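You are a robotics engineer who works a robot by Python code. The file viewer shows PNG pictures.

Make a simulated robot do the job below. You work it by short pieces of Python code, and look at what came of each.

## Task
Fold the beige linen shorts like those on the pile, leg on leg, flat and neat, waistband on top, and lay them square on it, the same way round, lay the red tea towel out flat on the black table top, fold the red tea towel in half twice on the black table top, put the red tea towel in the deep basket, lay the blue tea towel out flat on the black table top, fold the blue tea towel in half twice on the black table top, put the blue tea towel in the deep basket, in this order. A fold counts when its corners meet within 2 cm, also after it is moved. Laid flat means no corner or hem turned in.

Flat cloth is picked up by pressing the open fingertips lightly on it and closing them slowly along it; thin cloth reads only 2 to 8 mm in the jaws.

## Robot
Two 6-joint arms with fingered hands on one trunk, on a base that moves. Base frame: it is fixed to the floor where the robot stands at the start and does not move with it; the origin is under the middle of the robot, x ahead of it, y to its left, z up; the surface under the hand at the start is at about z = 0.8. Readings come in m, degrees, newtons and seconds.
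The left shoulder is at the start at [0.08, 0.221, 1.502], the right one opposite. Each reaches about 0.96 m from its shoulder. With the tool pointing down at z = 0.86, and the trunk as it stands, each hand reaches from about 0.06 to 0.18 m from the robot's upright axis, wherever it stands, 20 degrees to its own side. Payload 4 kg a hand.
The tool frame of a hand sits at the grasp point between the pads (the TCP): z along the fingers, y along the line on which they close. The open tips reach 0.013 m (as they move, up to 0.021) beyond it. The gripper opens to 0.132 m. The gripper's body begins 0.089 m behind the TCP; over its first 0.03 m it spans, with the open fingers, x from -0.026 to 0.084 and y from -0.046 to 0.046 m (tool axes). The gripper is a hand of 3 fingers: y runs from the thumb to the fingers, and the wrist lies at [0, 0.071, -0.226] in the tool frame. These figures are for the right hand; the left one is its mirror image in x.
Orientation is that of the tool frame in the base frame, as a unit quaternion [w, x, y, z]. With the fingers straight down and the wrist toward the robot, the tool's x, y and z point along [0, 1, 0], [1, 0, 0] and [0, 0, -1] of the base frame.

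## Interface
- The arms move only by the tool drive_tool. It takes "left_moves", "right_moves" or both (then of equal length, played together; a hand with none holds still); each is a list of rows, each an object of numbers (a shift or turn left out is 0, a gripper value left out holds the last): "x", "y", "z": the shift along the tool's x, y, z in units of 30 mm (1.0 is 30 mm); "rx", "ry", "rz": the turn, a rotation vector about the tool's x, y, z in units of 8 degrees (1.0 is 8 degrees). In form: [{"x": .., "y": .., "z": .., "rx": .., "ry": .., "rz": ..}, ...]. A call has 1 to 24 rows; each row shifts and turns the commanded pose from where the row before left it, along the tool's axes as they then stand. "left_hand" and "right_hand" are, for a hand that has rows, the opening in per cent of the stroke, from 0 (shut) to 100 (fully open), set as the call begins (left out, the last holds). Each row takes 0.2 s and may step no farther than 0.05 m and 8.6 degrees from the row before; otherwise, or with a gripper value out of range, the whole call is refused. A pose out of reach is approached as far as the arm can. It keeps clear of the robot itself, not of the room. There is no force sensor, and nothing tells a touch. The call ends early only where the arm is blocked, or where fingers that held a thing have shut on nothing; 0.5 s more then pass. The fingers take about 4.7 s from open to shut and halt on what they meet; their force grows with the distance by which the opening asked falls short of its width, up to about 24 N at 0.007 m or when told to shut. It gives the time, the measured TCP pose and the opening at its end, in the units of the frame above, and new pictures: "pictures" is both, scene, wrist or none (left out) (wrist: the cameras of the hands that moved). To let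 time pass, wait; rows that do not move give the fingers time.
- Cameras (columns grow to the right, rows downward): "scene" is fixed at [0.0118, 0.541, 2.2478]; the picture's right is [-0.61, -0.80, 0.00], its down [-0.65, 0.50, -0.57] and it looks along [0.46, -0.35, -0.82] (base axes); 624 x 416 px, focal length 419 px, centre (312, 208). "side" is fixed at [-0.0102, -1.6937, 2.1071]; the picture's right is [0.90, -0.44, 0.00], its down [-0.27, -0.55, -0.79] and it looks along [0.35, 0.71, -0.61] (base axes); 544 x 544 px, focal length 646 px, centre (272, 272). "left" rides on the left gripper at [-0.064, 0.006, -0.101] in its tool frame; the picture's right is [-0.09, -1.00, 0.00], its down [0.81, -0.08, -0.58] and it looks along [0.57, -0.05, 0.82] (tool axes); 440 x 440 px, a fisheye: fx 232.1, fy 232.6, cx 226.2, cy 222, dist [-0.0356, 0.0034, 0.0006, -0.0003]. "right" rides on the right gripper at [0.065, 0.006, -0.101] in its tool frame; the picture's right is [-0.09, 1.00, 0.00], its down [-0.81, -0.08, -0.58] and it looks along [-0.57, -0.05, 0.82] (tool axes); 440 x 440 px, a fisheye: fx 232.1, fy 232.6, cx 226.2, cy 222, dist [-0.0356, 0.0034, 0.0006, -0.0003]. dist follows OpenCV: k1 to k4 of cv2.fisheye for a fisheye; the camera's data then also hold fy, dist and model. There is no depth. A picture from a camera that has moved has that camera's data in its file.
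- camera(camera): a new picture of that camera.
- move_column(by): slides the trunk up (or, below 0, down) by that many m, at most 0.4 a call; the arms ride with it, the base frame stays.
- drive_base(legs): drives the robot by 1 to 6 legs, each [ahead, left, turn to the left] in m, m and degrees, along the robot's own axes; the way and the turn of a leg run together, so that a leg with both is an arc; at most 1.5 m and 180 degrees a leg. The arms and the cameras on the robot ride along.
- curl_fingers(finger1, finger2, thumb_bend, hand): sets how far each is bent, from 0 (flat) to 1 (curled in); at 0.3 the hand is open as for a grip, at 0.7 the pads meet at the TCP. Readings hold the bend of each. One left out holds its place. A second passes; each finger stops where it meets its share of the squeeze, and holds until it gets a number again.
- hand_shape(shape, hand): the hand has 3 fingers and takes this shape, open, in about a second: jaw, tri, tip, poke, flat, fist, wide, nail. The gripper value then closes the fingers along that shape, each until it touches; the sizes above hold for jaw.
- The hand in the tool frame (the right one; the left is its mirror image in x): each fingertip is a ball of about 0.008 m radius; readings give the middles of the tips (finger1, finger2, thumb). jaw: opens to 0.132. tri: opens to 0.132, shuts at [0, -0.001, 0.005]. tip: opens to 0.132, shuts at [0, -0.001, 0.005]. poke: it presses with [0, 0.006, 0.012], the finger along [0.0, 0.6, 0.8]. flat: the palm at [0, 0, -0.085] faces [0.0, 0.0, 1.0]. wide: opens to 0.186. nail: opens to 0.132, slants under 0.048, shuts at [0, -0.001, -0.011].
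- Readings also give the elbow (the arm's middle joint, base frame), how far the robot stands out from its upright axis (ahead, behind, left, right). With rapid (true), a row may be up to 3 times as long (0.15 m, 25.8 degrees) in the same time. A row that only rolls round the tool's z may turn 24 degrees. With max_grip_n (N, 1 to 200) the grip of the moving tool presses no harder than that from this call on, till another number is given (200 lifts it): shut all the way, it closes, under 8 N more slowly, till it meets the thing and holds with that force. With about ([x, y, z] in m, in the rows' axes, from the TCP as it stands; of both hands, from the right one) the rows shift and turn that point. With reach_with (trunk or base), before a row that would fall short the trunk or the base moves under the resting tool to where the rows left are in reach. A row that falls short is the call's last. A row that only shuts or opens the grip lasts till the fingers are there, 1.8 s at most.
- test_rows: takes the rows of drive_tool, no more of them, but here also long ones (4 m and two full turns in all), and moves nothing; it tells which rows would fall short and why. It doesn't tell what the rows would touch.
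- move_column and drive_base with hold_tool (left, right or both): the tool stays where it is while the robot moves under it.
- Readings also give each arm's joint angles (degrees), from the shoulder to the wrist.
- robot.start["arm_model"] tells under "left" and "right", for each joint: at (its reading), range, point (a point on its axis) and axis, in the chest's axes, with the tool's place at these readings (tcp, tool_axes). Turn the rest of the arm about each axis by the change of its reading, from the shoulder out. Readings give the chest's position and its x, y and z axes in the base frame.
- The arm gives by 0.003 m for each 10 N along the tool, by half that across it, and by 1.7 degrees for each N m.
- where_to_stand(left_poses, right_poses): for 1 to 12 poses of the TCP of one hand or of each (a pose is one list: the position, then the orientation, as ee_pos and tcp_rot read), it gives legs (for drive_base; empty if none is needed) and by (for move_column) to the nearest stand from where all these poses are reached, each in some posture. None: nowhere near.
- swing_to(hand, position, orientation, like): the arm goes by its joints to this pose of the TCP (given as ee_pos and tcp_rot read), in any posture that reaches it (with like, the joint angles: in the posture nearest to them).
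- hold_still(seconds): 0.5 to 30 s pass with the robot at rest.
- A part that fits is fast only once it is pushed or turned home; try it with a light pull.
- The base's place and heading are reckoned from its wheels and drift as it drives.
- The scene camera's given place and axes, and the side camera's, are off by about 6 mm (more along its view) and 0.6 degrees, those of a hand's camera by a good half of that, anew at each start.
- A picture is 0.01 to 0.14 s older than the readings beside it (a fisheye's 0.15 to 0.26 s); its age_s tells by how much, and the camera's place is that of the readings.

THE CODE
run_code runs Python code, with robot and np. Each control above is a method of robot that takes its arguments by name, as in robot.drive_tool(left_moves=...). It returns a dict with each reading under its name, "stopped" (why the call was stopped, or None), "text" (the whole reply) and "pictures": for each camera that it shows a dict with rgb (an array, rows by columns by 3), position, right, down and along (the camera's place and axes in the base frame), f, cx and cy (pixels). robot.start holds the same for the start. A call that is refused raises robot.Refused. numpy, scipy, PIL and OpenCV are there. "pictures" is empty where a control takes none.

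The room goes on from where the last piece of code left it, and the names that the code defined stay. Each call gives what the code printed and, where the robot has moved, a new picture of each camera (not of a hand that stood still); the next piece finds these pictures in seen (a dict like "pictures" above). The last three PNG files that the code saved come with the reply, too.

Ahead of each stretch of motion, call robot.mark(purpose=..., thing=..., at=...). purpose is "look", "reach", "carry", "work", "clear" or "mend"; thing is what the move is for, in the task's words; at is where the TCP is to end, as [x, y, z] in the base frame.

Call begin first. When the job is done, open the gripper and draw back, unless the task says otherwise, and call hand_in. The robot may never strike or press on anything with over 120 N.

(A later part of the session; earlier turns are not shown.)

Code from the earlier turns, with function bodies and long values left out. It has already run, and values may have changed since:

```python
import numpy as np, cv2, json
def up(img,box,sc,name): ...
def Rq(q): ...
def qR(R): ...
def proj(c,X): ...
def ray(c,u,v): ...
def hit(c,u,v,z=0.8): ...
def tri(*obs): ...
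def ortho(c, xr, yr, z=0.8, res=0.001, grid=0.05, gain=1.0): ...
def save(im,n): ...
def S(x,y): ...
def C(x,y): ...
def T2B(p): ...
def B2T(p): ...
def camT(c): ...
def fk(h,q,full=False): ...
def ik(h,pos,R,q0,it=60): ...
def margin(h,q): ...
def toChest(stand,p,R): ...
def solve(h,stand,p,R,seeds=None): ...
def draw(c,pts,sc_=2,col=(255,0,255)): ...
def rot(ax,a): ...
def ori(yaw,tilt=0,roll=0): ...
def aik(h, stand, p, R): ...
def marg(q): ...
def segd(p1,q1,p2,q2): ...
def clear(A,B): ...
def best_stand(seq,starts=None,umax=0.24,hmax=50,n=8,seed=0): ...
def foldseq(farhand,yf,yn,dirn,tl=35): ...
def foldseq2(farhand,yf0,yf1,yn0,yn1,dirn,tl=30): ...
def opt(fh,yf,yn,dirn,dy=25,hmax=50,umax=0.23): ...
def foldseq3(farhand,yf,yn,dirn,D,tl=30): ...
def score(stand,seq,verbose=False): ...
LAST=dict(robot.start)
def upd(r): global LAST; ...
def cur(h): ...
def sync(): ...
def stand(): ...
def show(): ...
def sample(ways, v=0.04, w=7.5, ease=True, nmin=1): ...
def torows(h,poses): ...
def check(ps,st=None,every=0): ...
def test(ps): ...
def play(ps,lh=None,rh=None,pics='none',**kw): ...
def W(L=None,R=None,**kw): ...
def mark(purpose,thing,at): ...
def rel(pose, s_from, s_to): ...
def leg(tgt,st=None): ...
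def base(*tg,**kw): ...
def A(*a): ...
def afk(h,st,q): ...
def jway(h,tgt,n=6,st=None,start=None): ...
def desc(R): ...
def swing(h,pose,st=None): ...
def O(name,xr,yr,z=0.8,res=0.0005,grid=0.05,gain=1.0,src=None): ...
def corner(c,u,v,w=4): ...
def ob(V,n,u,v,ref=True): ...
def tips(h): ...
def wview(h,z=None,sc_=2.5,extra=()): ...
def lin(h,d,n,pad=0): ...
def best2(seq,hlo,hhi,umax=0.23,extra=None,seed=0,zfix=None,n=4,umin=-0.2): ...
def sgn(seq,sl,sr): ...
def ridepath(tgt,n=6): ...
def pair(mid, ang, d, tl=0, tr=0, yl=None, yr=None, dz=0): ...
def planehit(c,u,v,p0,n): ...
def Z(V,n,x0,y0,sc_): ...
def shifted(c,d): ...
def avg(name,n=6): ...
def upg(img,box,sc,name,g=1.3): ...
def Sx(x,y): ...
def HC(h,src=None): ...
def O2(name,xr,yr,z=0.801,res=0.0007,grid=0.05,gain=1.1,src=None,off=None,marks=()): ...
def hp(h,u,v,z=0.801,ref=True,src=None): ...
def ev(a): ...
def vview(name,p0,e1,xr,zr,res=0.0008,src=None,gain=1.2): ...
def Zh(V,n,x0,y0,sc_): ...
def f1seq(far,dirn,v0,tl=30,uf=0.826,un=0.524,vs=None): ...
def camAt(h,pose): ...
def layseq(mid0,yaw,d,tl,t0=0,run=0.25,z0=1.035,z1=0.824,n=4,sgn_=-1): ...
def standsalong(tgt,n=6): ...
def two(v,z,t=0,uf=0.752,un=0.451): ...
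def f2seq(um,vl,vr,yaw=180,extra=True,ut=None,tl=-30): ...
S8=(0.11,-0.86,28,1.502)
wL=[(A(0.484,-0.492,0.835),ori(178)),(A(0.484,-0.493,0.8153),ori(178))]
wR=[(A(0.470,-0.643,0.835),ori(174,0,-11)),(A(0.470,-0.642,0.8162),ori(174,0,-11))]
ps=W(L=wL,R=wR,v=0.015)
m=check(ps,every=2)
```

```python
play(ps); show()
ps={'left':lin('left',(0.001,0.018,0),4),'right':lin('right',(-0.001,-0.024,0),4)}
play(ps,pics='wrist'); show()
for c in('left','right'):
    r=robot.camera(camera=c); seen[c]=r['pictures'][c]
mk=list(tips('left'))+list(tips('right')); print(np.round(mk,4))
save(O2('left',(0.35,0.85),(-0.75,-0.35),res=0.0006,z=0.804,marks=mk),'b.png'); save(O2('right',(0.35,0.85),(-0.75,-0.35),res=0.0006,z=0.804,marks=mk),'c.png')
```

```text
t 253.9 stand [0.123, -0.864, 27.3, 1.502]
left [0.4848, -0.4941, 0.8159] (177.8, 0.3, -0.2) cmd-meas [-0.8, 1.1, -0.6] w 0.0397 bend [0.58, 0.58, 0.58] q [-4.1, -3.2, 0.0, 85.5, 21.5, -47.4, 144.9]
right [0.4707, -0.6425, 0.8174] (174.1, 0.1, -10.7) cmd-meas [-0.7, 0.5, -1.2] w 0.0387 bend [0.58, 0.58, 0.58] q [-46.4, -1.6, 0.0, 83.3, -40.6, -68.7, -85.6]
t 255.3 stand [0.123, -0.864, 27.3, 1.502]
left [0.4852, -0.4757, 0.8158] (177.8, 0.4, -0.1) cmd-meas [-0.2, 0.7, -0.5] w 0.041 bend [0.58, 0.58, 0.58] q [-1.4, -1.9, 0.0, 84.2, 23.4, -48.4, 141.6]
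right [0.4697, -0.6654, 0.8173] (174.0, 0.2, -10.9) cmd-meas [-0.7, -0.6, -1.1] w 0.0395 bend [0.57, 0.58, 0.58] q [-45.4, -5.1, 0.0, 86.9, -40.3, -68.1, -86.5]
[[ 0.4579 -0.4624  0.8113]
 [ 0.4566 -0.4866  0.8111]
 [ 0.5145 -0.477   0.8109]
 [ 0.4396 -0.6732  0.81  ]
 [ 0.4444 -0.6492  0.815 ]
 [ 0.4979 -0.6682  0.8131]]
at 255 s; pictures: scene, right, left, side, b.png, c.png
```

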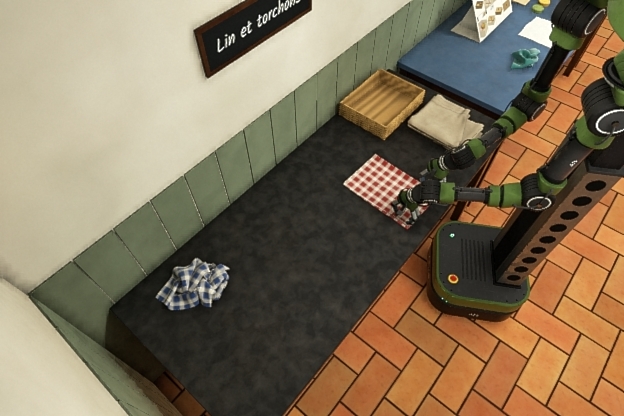

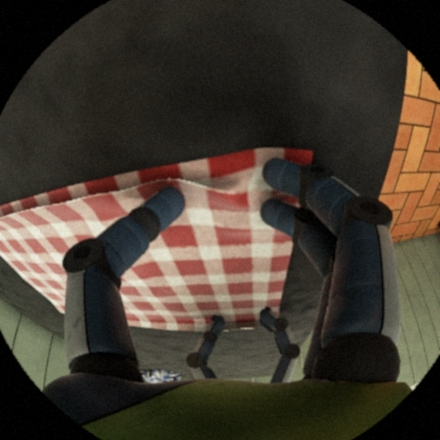

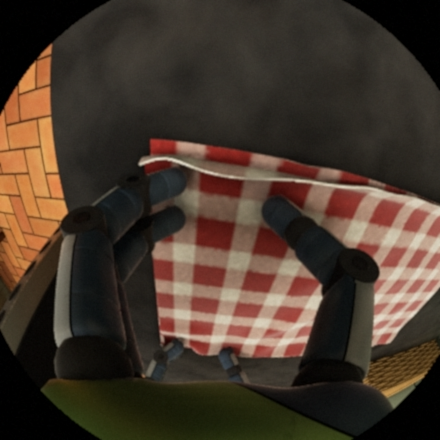

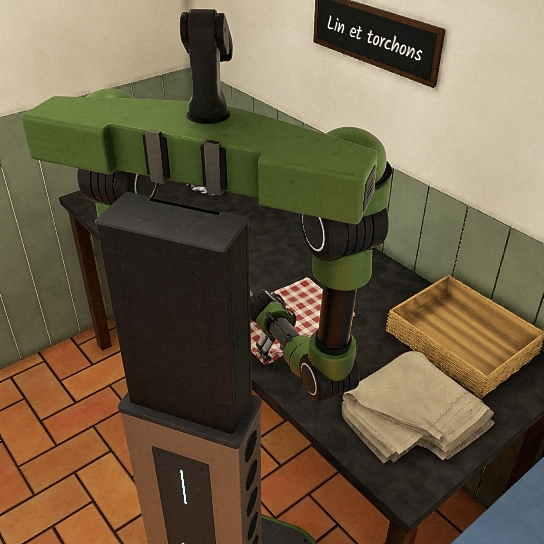

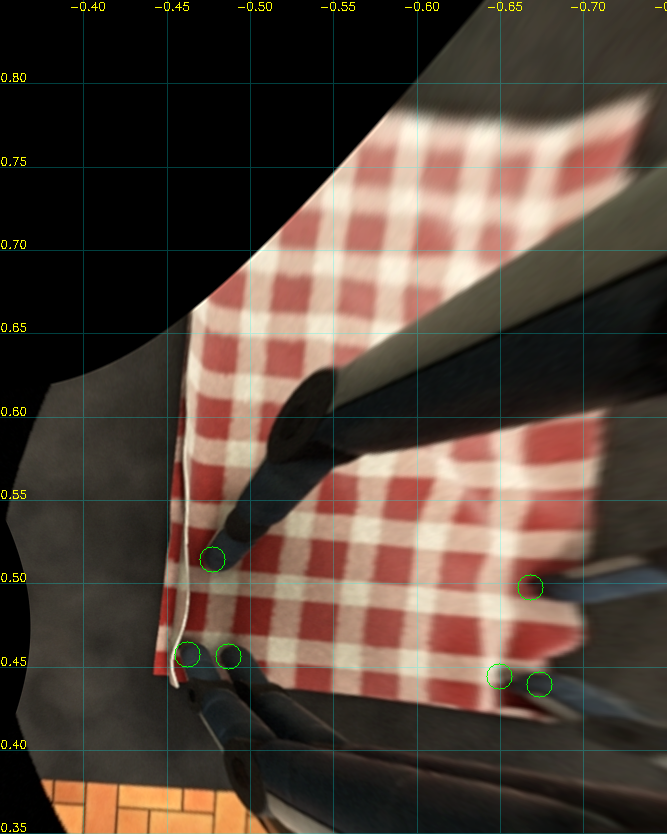

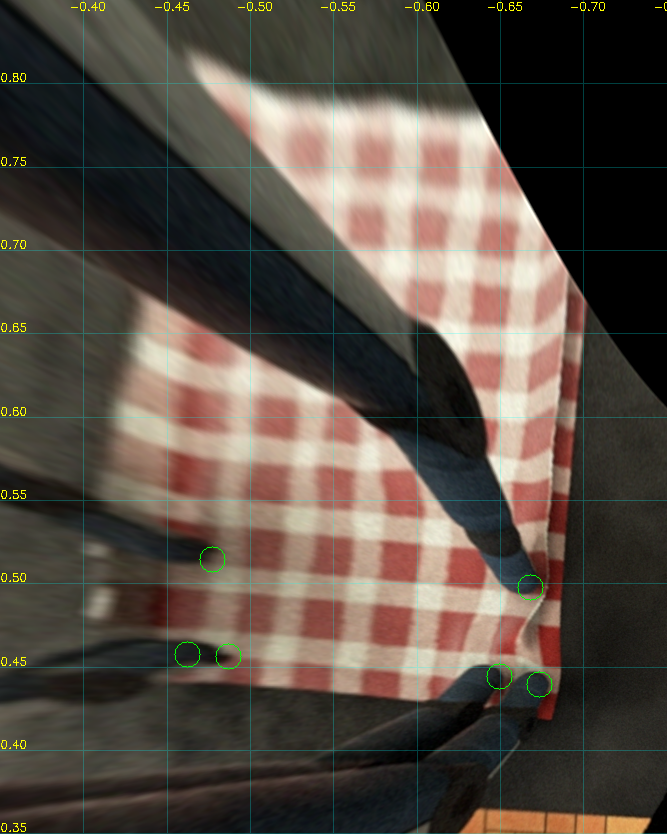

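```python
ps={'left':lin('left',(0.002,0.052,-0.0004),8),'right':lin('right',(0,0,-0.0008),1,7)}
play(ps); show()
wL=[(A(0.50,-0.425,0.845),ori(178))]
wR=[(A(0.48,-0.668,0.845),ori(175,0,-5))]
play(W(L=wL,R=wR,v=0.015),pics='wrist')
for c in('left','right','scene'):
    r=robot.camera(camera=c); seen[c]=r['pictures'][c]
mk=list(tips('left'))+list(tips('right'))
save(O2('left',(0.35,0.85),(-0.75,-0.35),res=0.0006,z=0.804,marks=mk),'b.png'); save(O2('right',(0.35,0.85),(-0.75,-0.35),res=0.0006,z=0.804,marks=mk),'c.png')
upg(seen['left']['rgb'],(130,170,440,370),4,'a.png')
```

```text
t 257.4 stand [0.123, -0.864, 27.3, 1.502]
left [0.4874, -0.4239, 0.8152] (178.0, -0.0, -0.2) cmd-meas [-0.4, 0.9, -0.3] w 0.0395 bend [0.58, 0.58, 0.58] q [5.5, 2.2, 0.0, 79.4, 28.2, -50.5, 133.1]
right [0.4697, -0.6653, 0.817] (174.0, 0.2, -11.1) cmd-meas [-0.7, -0.7, -1.6] w 0.04 bend [0.58, 0.58, 0.58] q [-45.3, -5.2, 0.0, 87.0, -40.2, -67.9, -86.3]
at 259 s; pictures: scene, right, left, side, b.png, c.png, a.png
```

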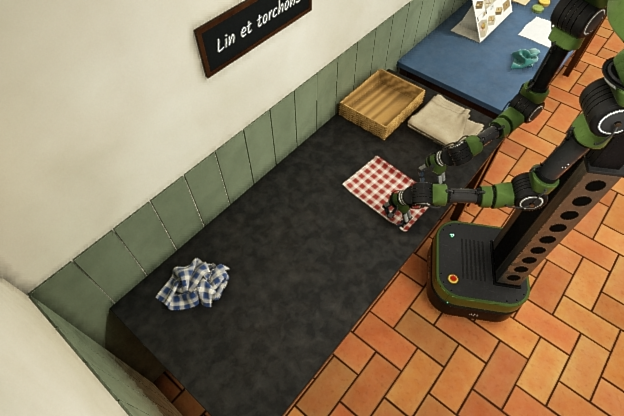

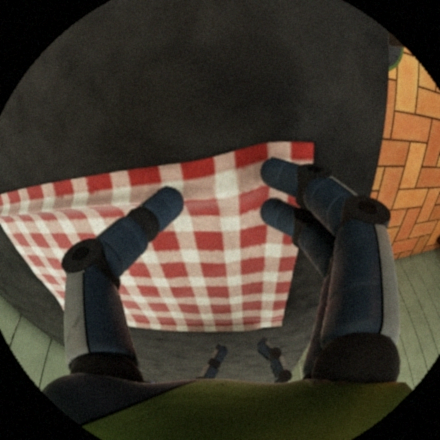

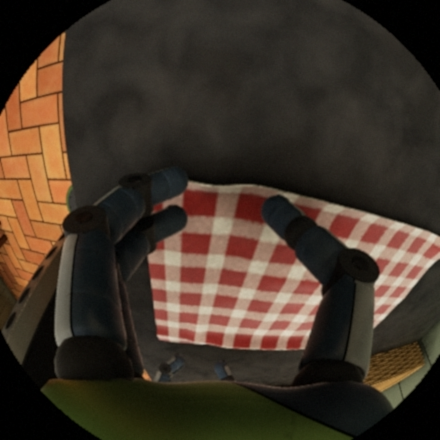

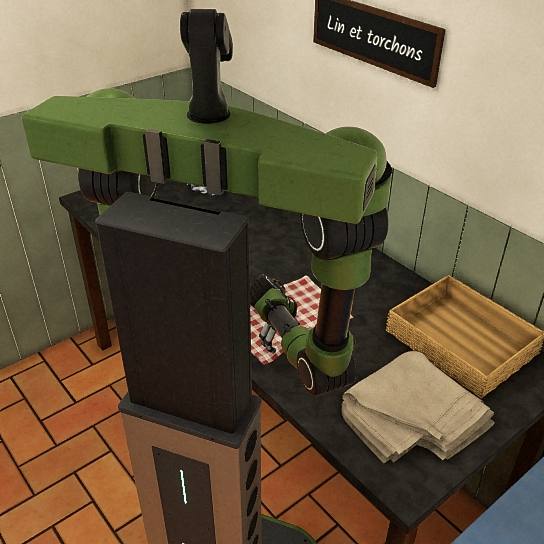

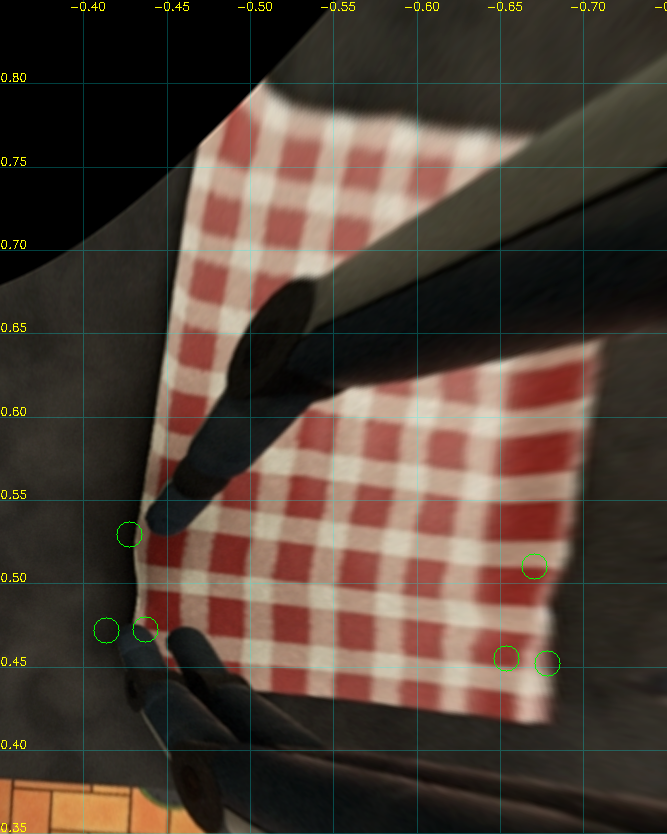

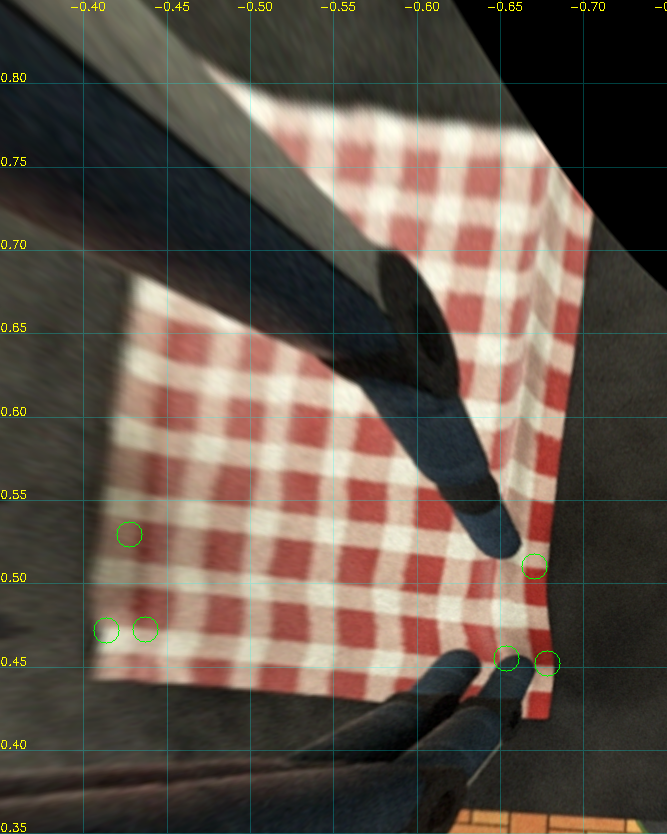

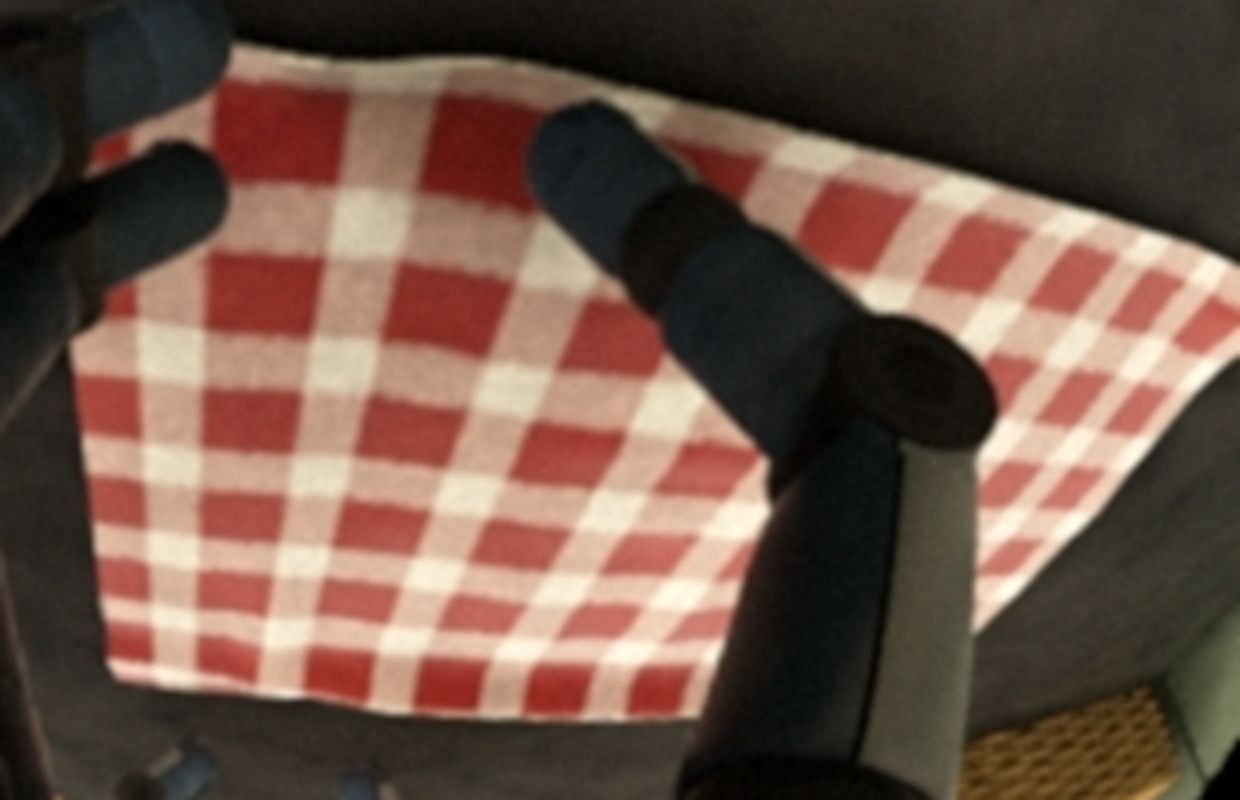

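```python
mark('look','red tea towel',(0.395,-0.365,0.835))
ps=W(L=[(A(0.395,-0.365,0.835),ori(178))],v=0.04); m=check(ps)
play(ps,pics='wrist')
ims=[robot.camera(camera='left')['pictures']['left'] for i in range(4)]
seen['left']=dict(ims[-1]); seen['left']['rgb']=np.mean([i['rgb'].astype(float) for i in ims],0).astype(np.uint8)
save(O2('left',(0.38,0.62),(-0.58,-0.36),res=0.0003,z=0.803,gain=1.3),'b.png')
upg(seen['left']['rgb'],(230,200,400,370),6,'a.png')
```

```text
rows 5 margin (37.4, 'left', 0, [7.0, 1.0, 85.0, 27.0, -55.0, 135.0]) clear (0.099, 0) jump 5 minj4 85
at 260 s; pictures: scene, left, side, b.png, a.png
```

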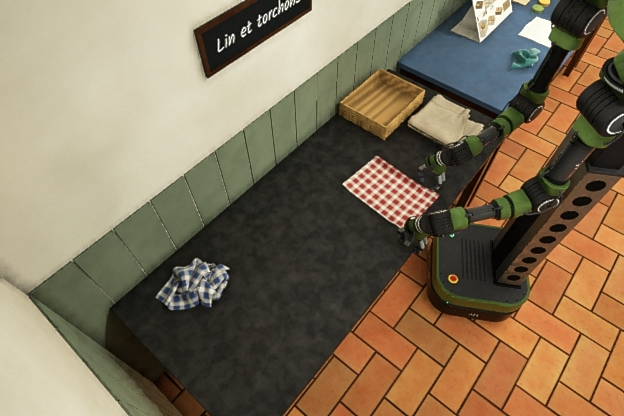

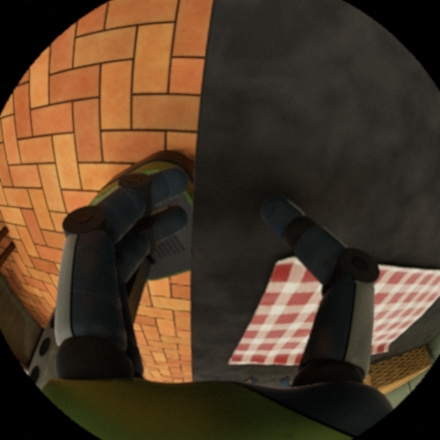

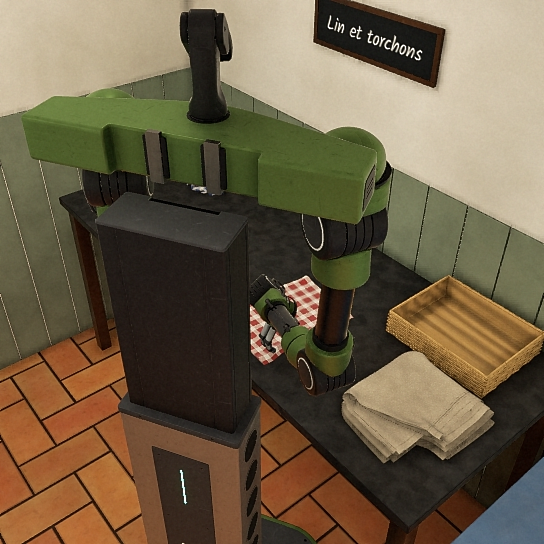

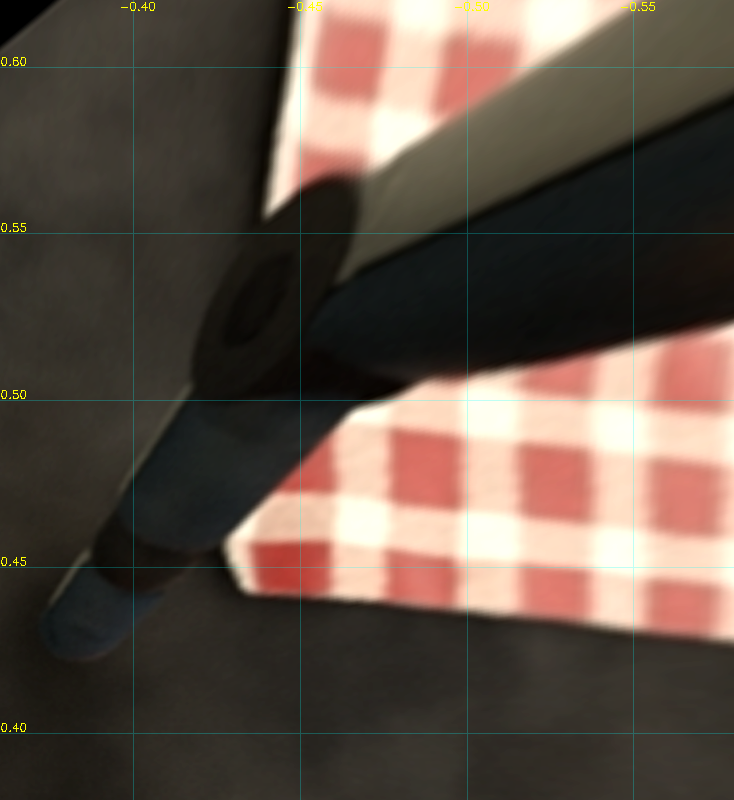

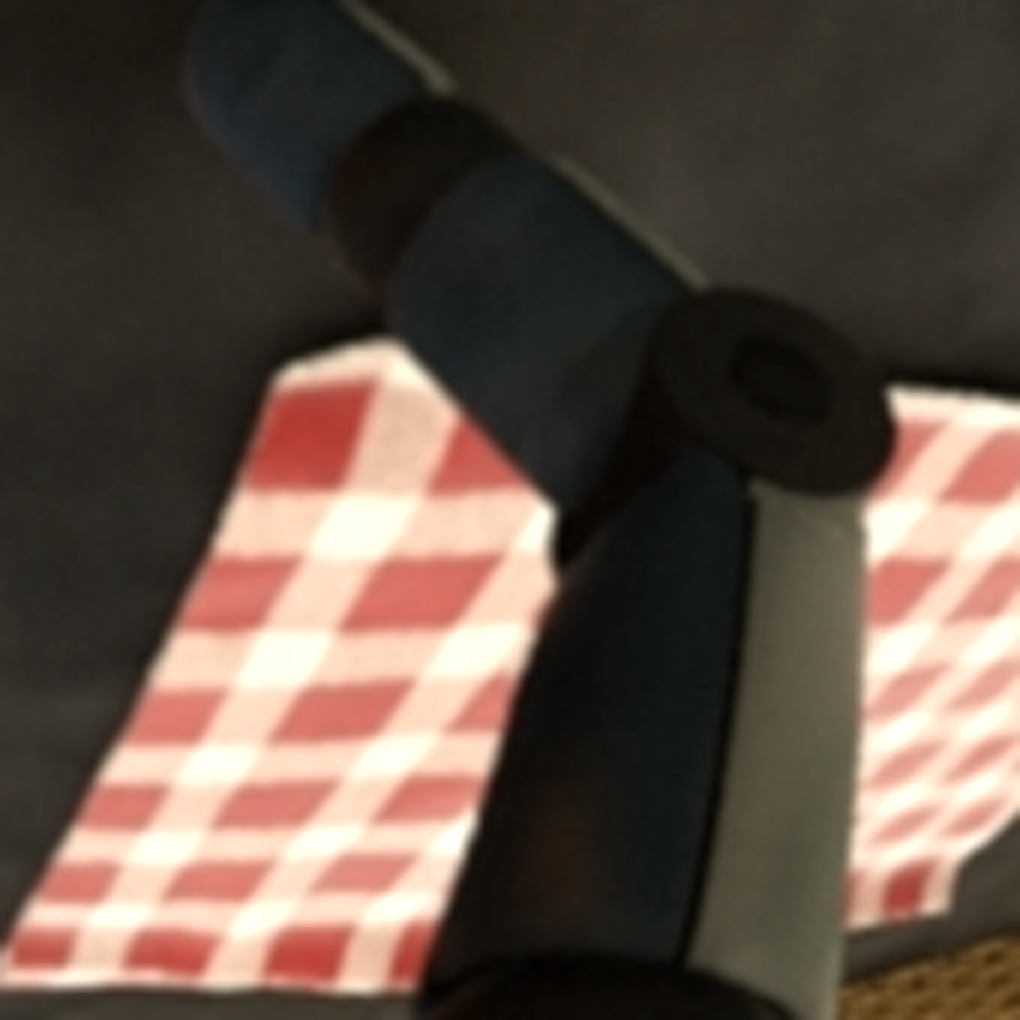

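```python
def tippose(h,tip_xyz,R,side):
    # TCP pose that puts the finger on the +v (side=1) or -v (side=-1) side at tip_xyz
    f=np.array(LAST[h+'_fingertips'][:2]); y=float(f[:,1].mean())
    c=[R@A(x,y,0.005) for x in(0.012,-0.012)]; c.sort(key=lambda a:-side*a[1])
    return (A(*tip_xyz)-c[0],R)
RL=ori(174,0,10); RR=ori(174,0,-11)
L0=tippose('left',(0.456,-0.4285,0.828),RL,1); R0=tippose('right',(0.455,-0.612,0.828),RR,-1)
ps=W(L=[(A(0.45,-0.41,0.842),ori(176,0,7)),L0],R=[(A(0.482,-0.63,0.845),ori(174,0,-9)),R0],v=0.03); m=check(ps,every=2)
mark('mend','red tea towel',L0[0])
play(ps,pics='wrist'); show()
for c in('left','right'):
    r=robot.camera(camera=c); seen[c]=r['pictures'][c]
mk=list(tips('left'))+list(tips('right')); print(np.round(mk,4))
save(O2('left',(0.38,0.62),(-0.58,-0.36),res=0.0003,z=0.803,gain=1.3,marks=mk),'b.png'); save(O2('right',(0.35,0.85),(-0.75,-0.35),res=0.0006,z=0.804,marks=mk),'c.png')
```

```text
0 {'left': [20.0, -3.0, 89.0, 34.0, -63.0, 120.0], 'right': [-45.0, -3.0, 89.0, -39.0, -75.0, -94.0]} 0.145
2 {'left': [15.0, -0.0, 86.0, 35.0, -64.0, 127.0], 'right': [-46.0, -0.0, 86.0, -39.0, -73.0, -91.0]} 0.114
4 {'left': [10.0, 3.0, 82.0, 36.0, -63.0, 130.0], 'right': [-46.0, 3.0, 81.0, -40.0, -71.0, -88.0]} 0.081
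5 {'left': [9.0, 3.0, 80.0, 37.0, -62.0, 130.0], 'right': [-46.0, 3.0, 80.0, -40.0, -70.0, -87.0]} 0.075
rows 6 margin (40.0, 'right', 0, [-45.0, -3.0, 89.0, -39.0, -75.0, -94.0]) clear (0.075, 5) jump 3 minj4 80
t 262.0 stand [0.123, -0.864, 27.3, 1.502]
left [0.4831, -0.4433, 0.8349] (174.0, 0.2, 10.0) cmd-meas [-0.3, 0.9, 0.1] w 0.039 bend [0.58, 0.58, 0.58] q [8.5, 3.8, 0.0, 80.4, 36.5, -62.2, 130.9]
right [0.484, -0.6049, 0.8353] (174.0, -0.1, -10.8) cmd-meas [-0.9, 0.8, -0.1] w 0.039 bend [0.58, 0.58, 0.58] q [-46.3, 3.8, 0.0, 80.2, -40.2, -70.2, -87.2]
[[ 0.4555 -0.4299  0.8273]
 [ 0.4546 -0.4531  0.8317]
 [ 0.5122 -0.4473  0.8302]
 [ 0.4555 -0.6128  0.8272]
 [ 0.4588 -0.5886  0.8329]
 [ 0.5133 -0.6065  0.8311]]
at 262 s; pictures: scene, right, left, side, b.png, c.png
```

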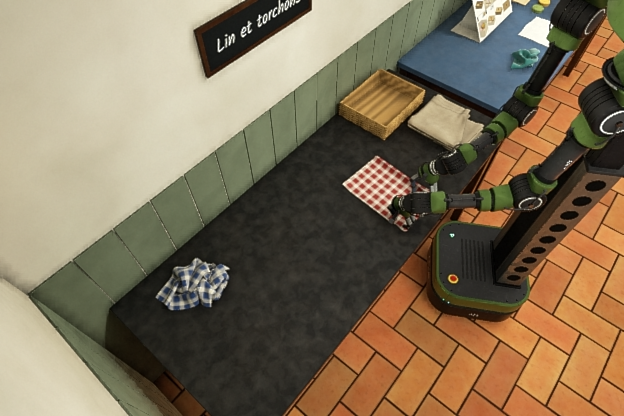

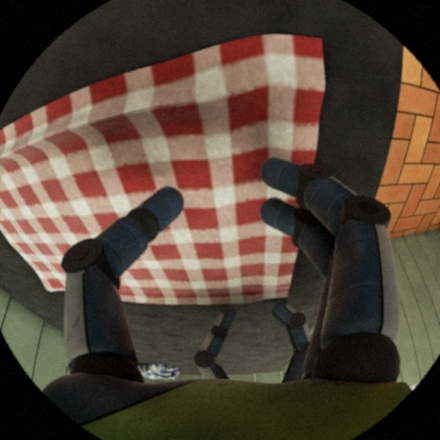

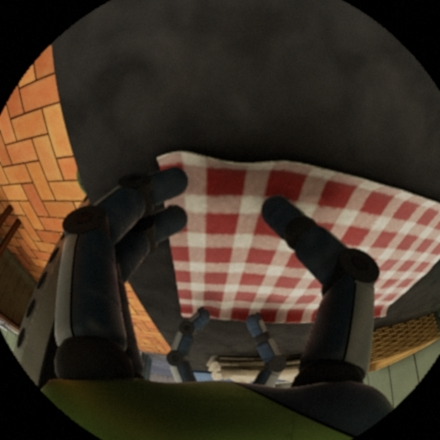

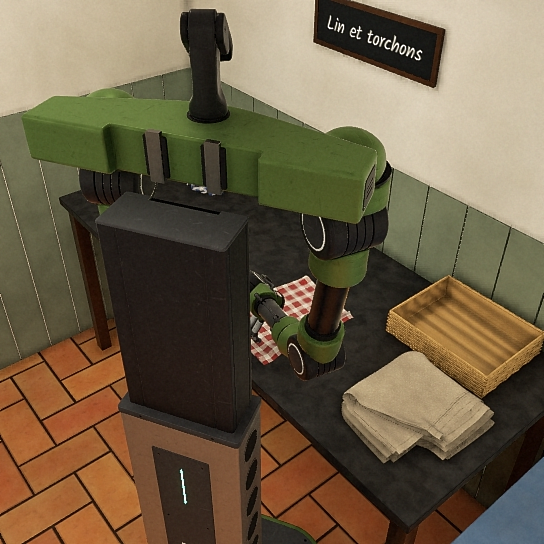

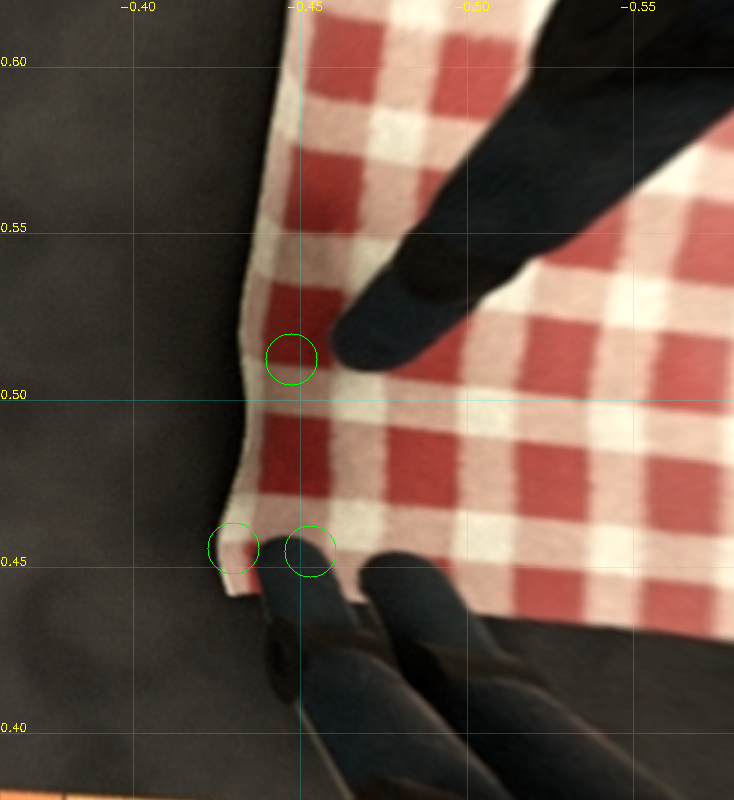

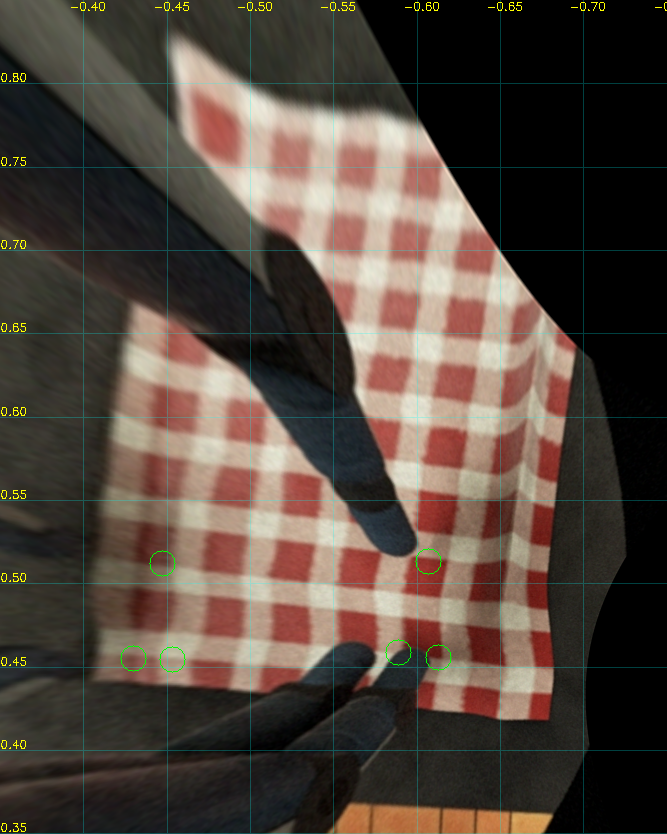

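```python
L1=tippose('left',(0.456,-0.4258,0.8098),RL,1)
play(W(L=[L1],v=0.008)); show(); print(tips('left').round(4))
play({'left':lin('left',(-0.001,-0.013,0),4)},pics='wrist'); show(); print(tips('left').round(4))
for c in('left','right'):
    r=robot.camera(camera=c); seen[c]=r['pictures'][c]
mk=list(tips('left'))+list(tips('right'))
save(O2('left',(0.38,0.62),(-0.58,-0.36),res=0.0003,z=0.803,gain=1.3,marks=mk),'b.png'); save(O2('right',(0.35,0.85),(-0.75,-0.35),res=0.0006,z=0.804,marks=mk),'c.png')
```

```text
t 263.1 stand [0.123, -0.864, 27.3, 1.502]
left [0.4836, -0.4404, 0.8174] (174.0, 0.1, 10.1) cmd-meas [-0.8, 0.8, -0.6] w 0.0392 bend [0.58, 0.58, 0.58] q [8.8, 4.8, 0.0, 76.1, 37.7, -59.8, 128.4]
right [0.4841, -0.6051, 0.8353] (174.0, -0.1, -10.8) cmd-meas [-0.9, 1.0, -0.1] w 0.039 bend [0.58, 0.58, 0.58] q [-46.2, 3.8, 0.0, 80.2, -40.2, -70.2, -87.2]
[[ 0.4586 -0.4275  0.8091]
 [ 0.4551 -0.4502  0.8142]
 [ 0.5126 -0.4445  0.8128]]
t 264.4 stand [0.123, -0.864, 27.3, 1.502]
left [0.482, -0.4528, 0.8167] (174.0, 0.2, 10.0) cmd-meas [-0.2, 0.1, 0.1] w 0.0398 bend [0.58, 0.58, 0.58] q [7.4, 3.5, 0.0, 77.6, 37.2, -59.1, 129.7]
right [0.4841, -0.6051, 0.8352] (174.0, -0.1, -10.9) cmd-meas [-0.9, 1.0, -0.0] w 0.039 bend [0.58, 0.58, 0.58] q [-46.2, 3.8, 0.0, 80.2, -40.2, -70.2, -87.2]
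[[ 0.4554 -0.4389  0.8091]
 [ 0.4535 -0.4626  0.8135]
 [ 0.5111 -0.4568  0.812 ]]
at 264 s; pictures: scene, left, side, b.png, c.png
```

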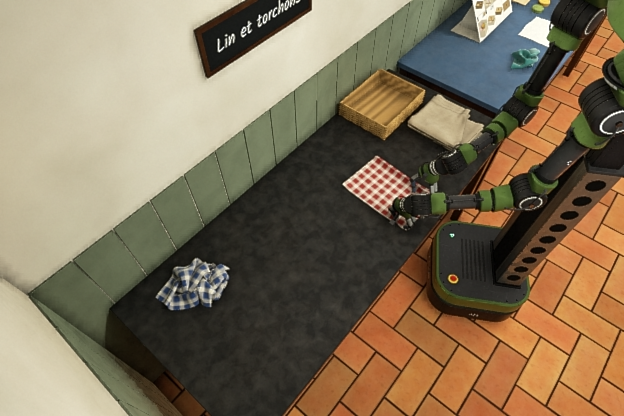

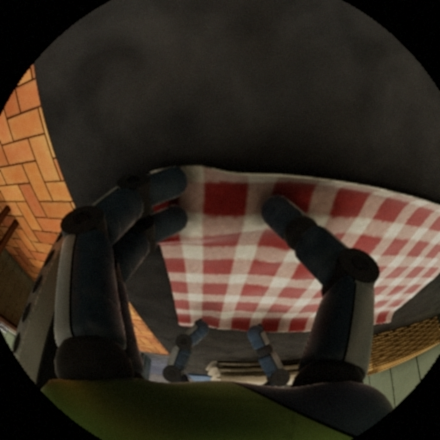

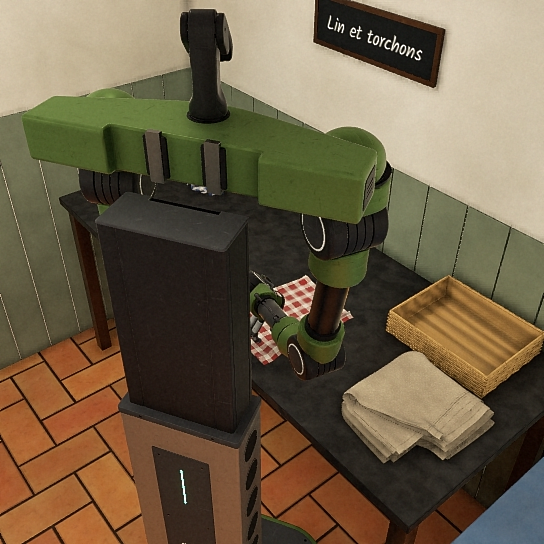

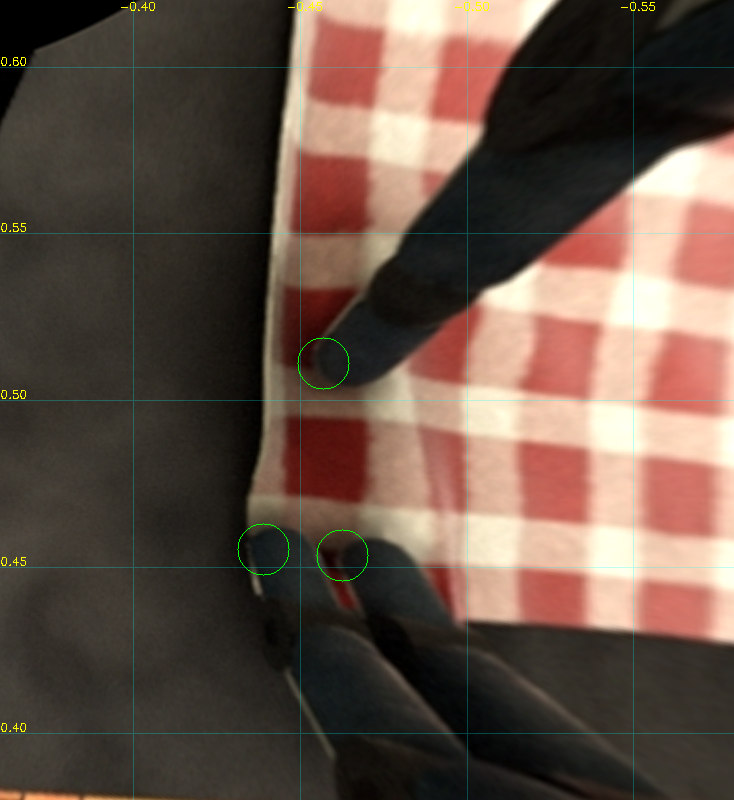

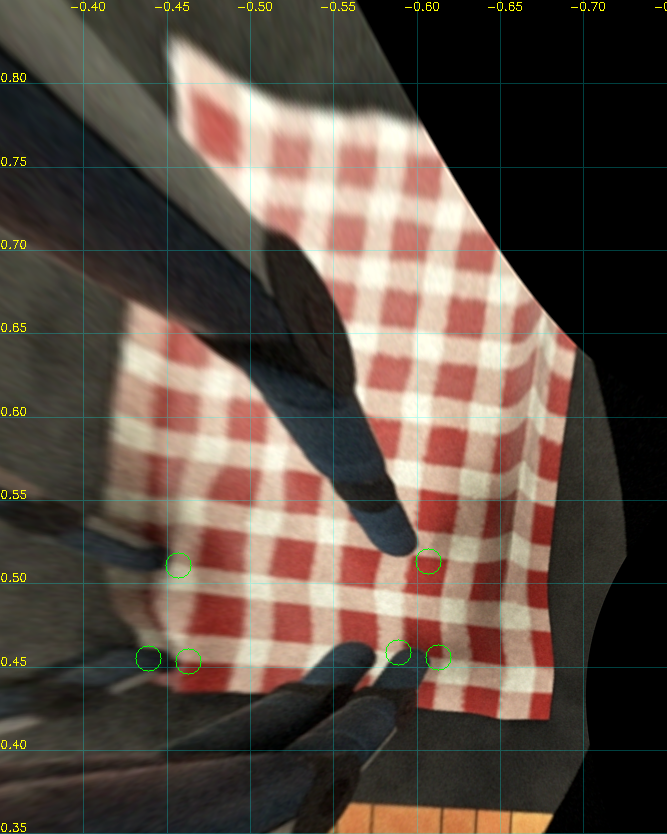

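```python
play({'left':lin('left',(-0.0005,-0.005,-0.0005),2)}); show(); print(tips('left').round(4))
r=robot.camera(camera='left'); seen['left']=r['pictures']['left']; a=O2('left',(0.40,0.60),(-0.56,-0.40),res=0.0003,z=0.803,gain=1.3,marks=list(tips('left')))
t=tips('left'); to=t[np.argmax(t[:,1])]
L2=tippose('left',(0.4555,-0.4438,0.8092),ori(174,1.0,1.0),1)
play(W(L=[L2],nmin=3),pics='wrist'); show(); print(tips('left').round(4))
r=robot.camera(camera='left'); seen['left']=r['pictures']['left']; b=O2('left',(0.40,0.60),(-0.56,-0.40),res=0.0003,z=0.803,gain=1.3,marks=list(tips('left')))
save(np.hstack([a,b]),'a.png')
```

```text
t 265.2 stand [0.123, -0.864, 27.3, 1.502]
left [0.4822, -0.4575, 0.817] (174.0, 0.2, 10.0) cmd-meas [-0.9, -0.1, -0.7] w 0.0397 bend [0.58, 0.58, 0.58] q [6.8, 3.1, 0.0, 78.1, 36.9, -58.8, 130.3]
right [0.4839, -0.6051, 0.8352] (174.0, -0.1, -10.9) cmd-meas [-0.8, 1.1, -0.0] w 0.039 bend [0.58, 0.58, 0.58] q [-46.2, 3.8, 0.0, 80.2, -40.2, -70.2, -87.2]
[[ 0.4556 -0.4436  0.8094]
 [ 0.4537 -0.4673  0.8138]
 [ 0.5112 -0.4616  0.8123]]
t 266.5 stand [0.123, -0.864, 27.3, 1.502]
left [0.4829, -0.4595, 0.8157] (174.1, 0.8, 1.0) cmd-meas [-1.1, 1.0, -1.8] w 0.0397 bend [0.58, 0.58, 0.58] q [2.1, -0.1, 0.0, 82.2, 28.3, -52.4, 133.6]
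right [0.4841, -0.6055, 0.8352] (174.0, -0.1, -10.9) cmd-meas [-0.9, 1.4, -0.0] w 0.039 bend [0.58, 0.58, 0.58] q [-46.2, 3.9, 0.0, 80.1, -40.2, -70.2, -87.2]
[[ 0.4562 -0.4452  0.8103]
 [ 0.4534 -0.4689  0.8112]
 [ 0.5113 -0.4622  0.811 ]]
at 267 s; pictures: scene, left, side, a.png
```

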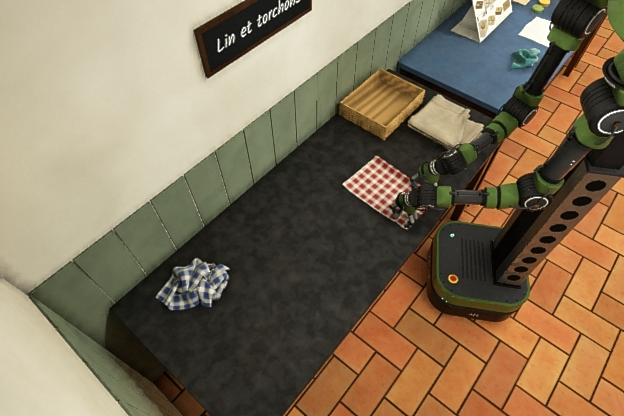

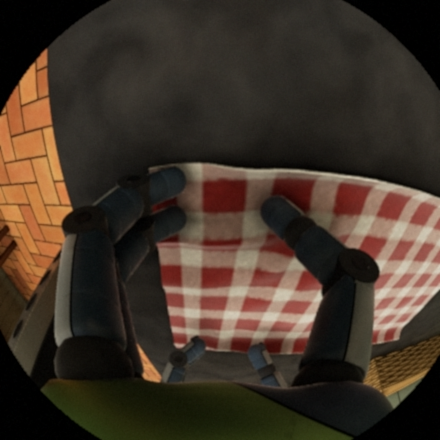

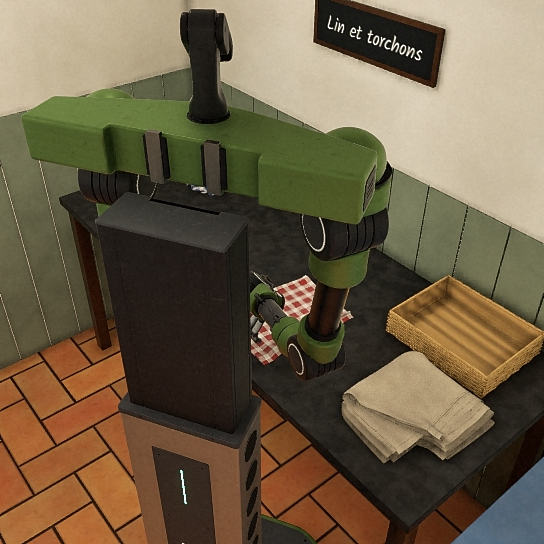

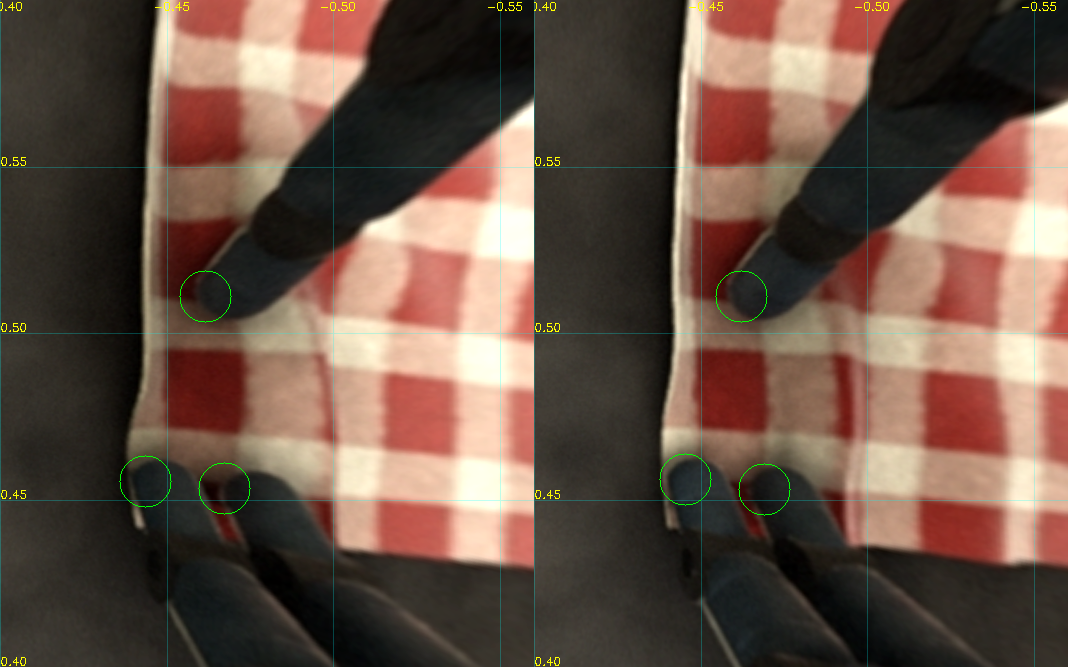

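```python
R1=tippose('right',(0.453,-0.610,0.8104),RR,-1)
play(W(R=[R1],v=0.008)); show()
play({'right':lin('right',(-0.003,-0.04,0),7)},pics='wrist'); show(); print(tips('right').round(4))
for c in('left','right'):
    r=robot.camera(camera=c); seen[c]=r['pictures'][c]
mk=list(tips('left'))+list(tips('right'))
save(O2('left',(0.35,0.85),(-0.75,-0.35),res=0.0006,z=0.804,marks=mk),'b.png'); save(O2('right',(0.35,0.85),(-0.75,-0.35),res=0.0006,z=0.804,marks=mk),'c.png')
```

```text
t 267.9 stand [0.123, -0.864, 27.3, 1.502]
left [0.4826, -0.4593, 0.816] (174.1, 0.7, 0.9) cmd-meas [-0.8, 0.8, -2.1] w 0.0394 bend [0.58, 0.58, 0.58] q [2.1, -0.2, 0.0, 82.3, 28.4, -52.3, 133.5]
right [0.4817, -0.603, 0.8178] (174.0, -0.1, -10.9) cmd-meas [-0.5, 0.9, -0.2] w 0.0398 bend [0.58, 0.58, 0.58] q [-46.6, 4.8, 0.0, 75.9, -41.0, -68.0, -84.7]
t 269.9 stand [0.123, -0.864, 27.3, 1.502]
left [0.4825, -0.4594, 0.816] (174.1, 0.8, 1.0) cmd-meas [-0.7, 0.9, -2.1] w 0.0395 bend [0.58, 0.58, 0.58] q [2.1, -0.2, 0.0, 82.3, 28.3, -52.4, 133.6]
right [0.4792, -0.6428, 0.8179] (174.0, -0.1, -10.9) cmd-meas [-1.1, 0.7, -0.3] w 0.0394 bend [0.58, 0.58, 0.58] q [-45.2, -1.3, 0.0, 83.0, -40.5, -67.8, -86.5]
[[ 0.4497 -0.6506  0.8103]
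 [ 0.454  -0.6266  0.8154]
 [ 0.5085 -0.6445  0.8138]]
at 270 s; pictures: scene, right, side, b.png, c.png
```

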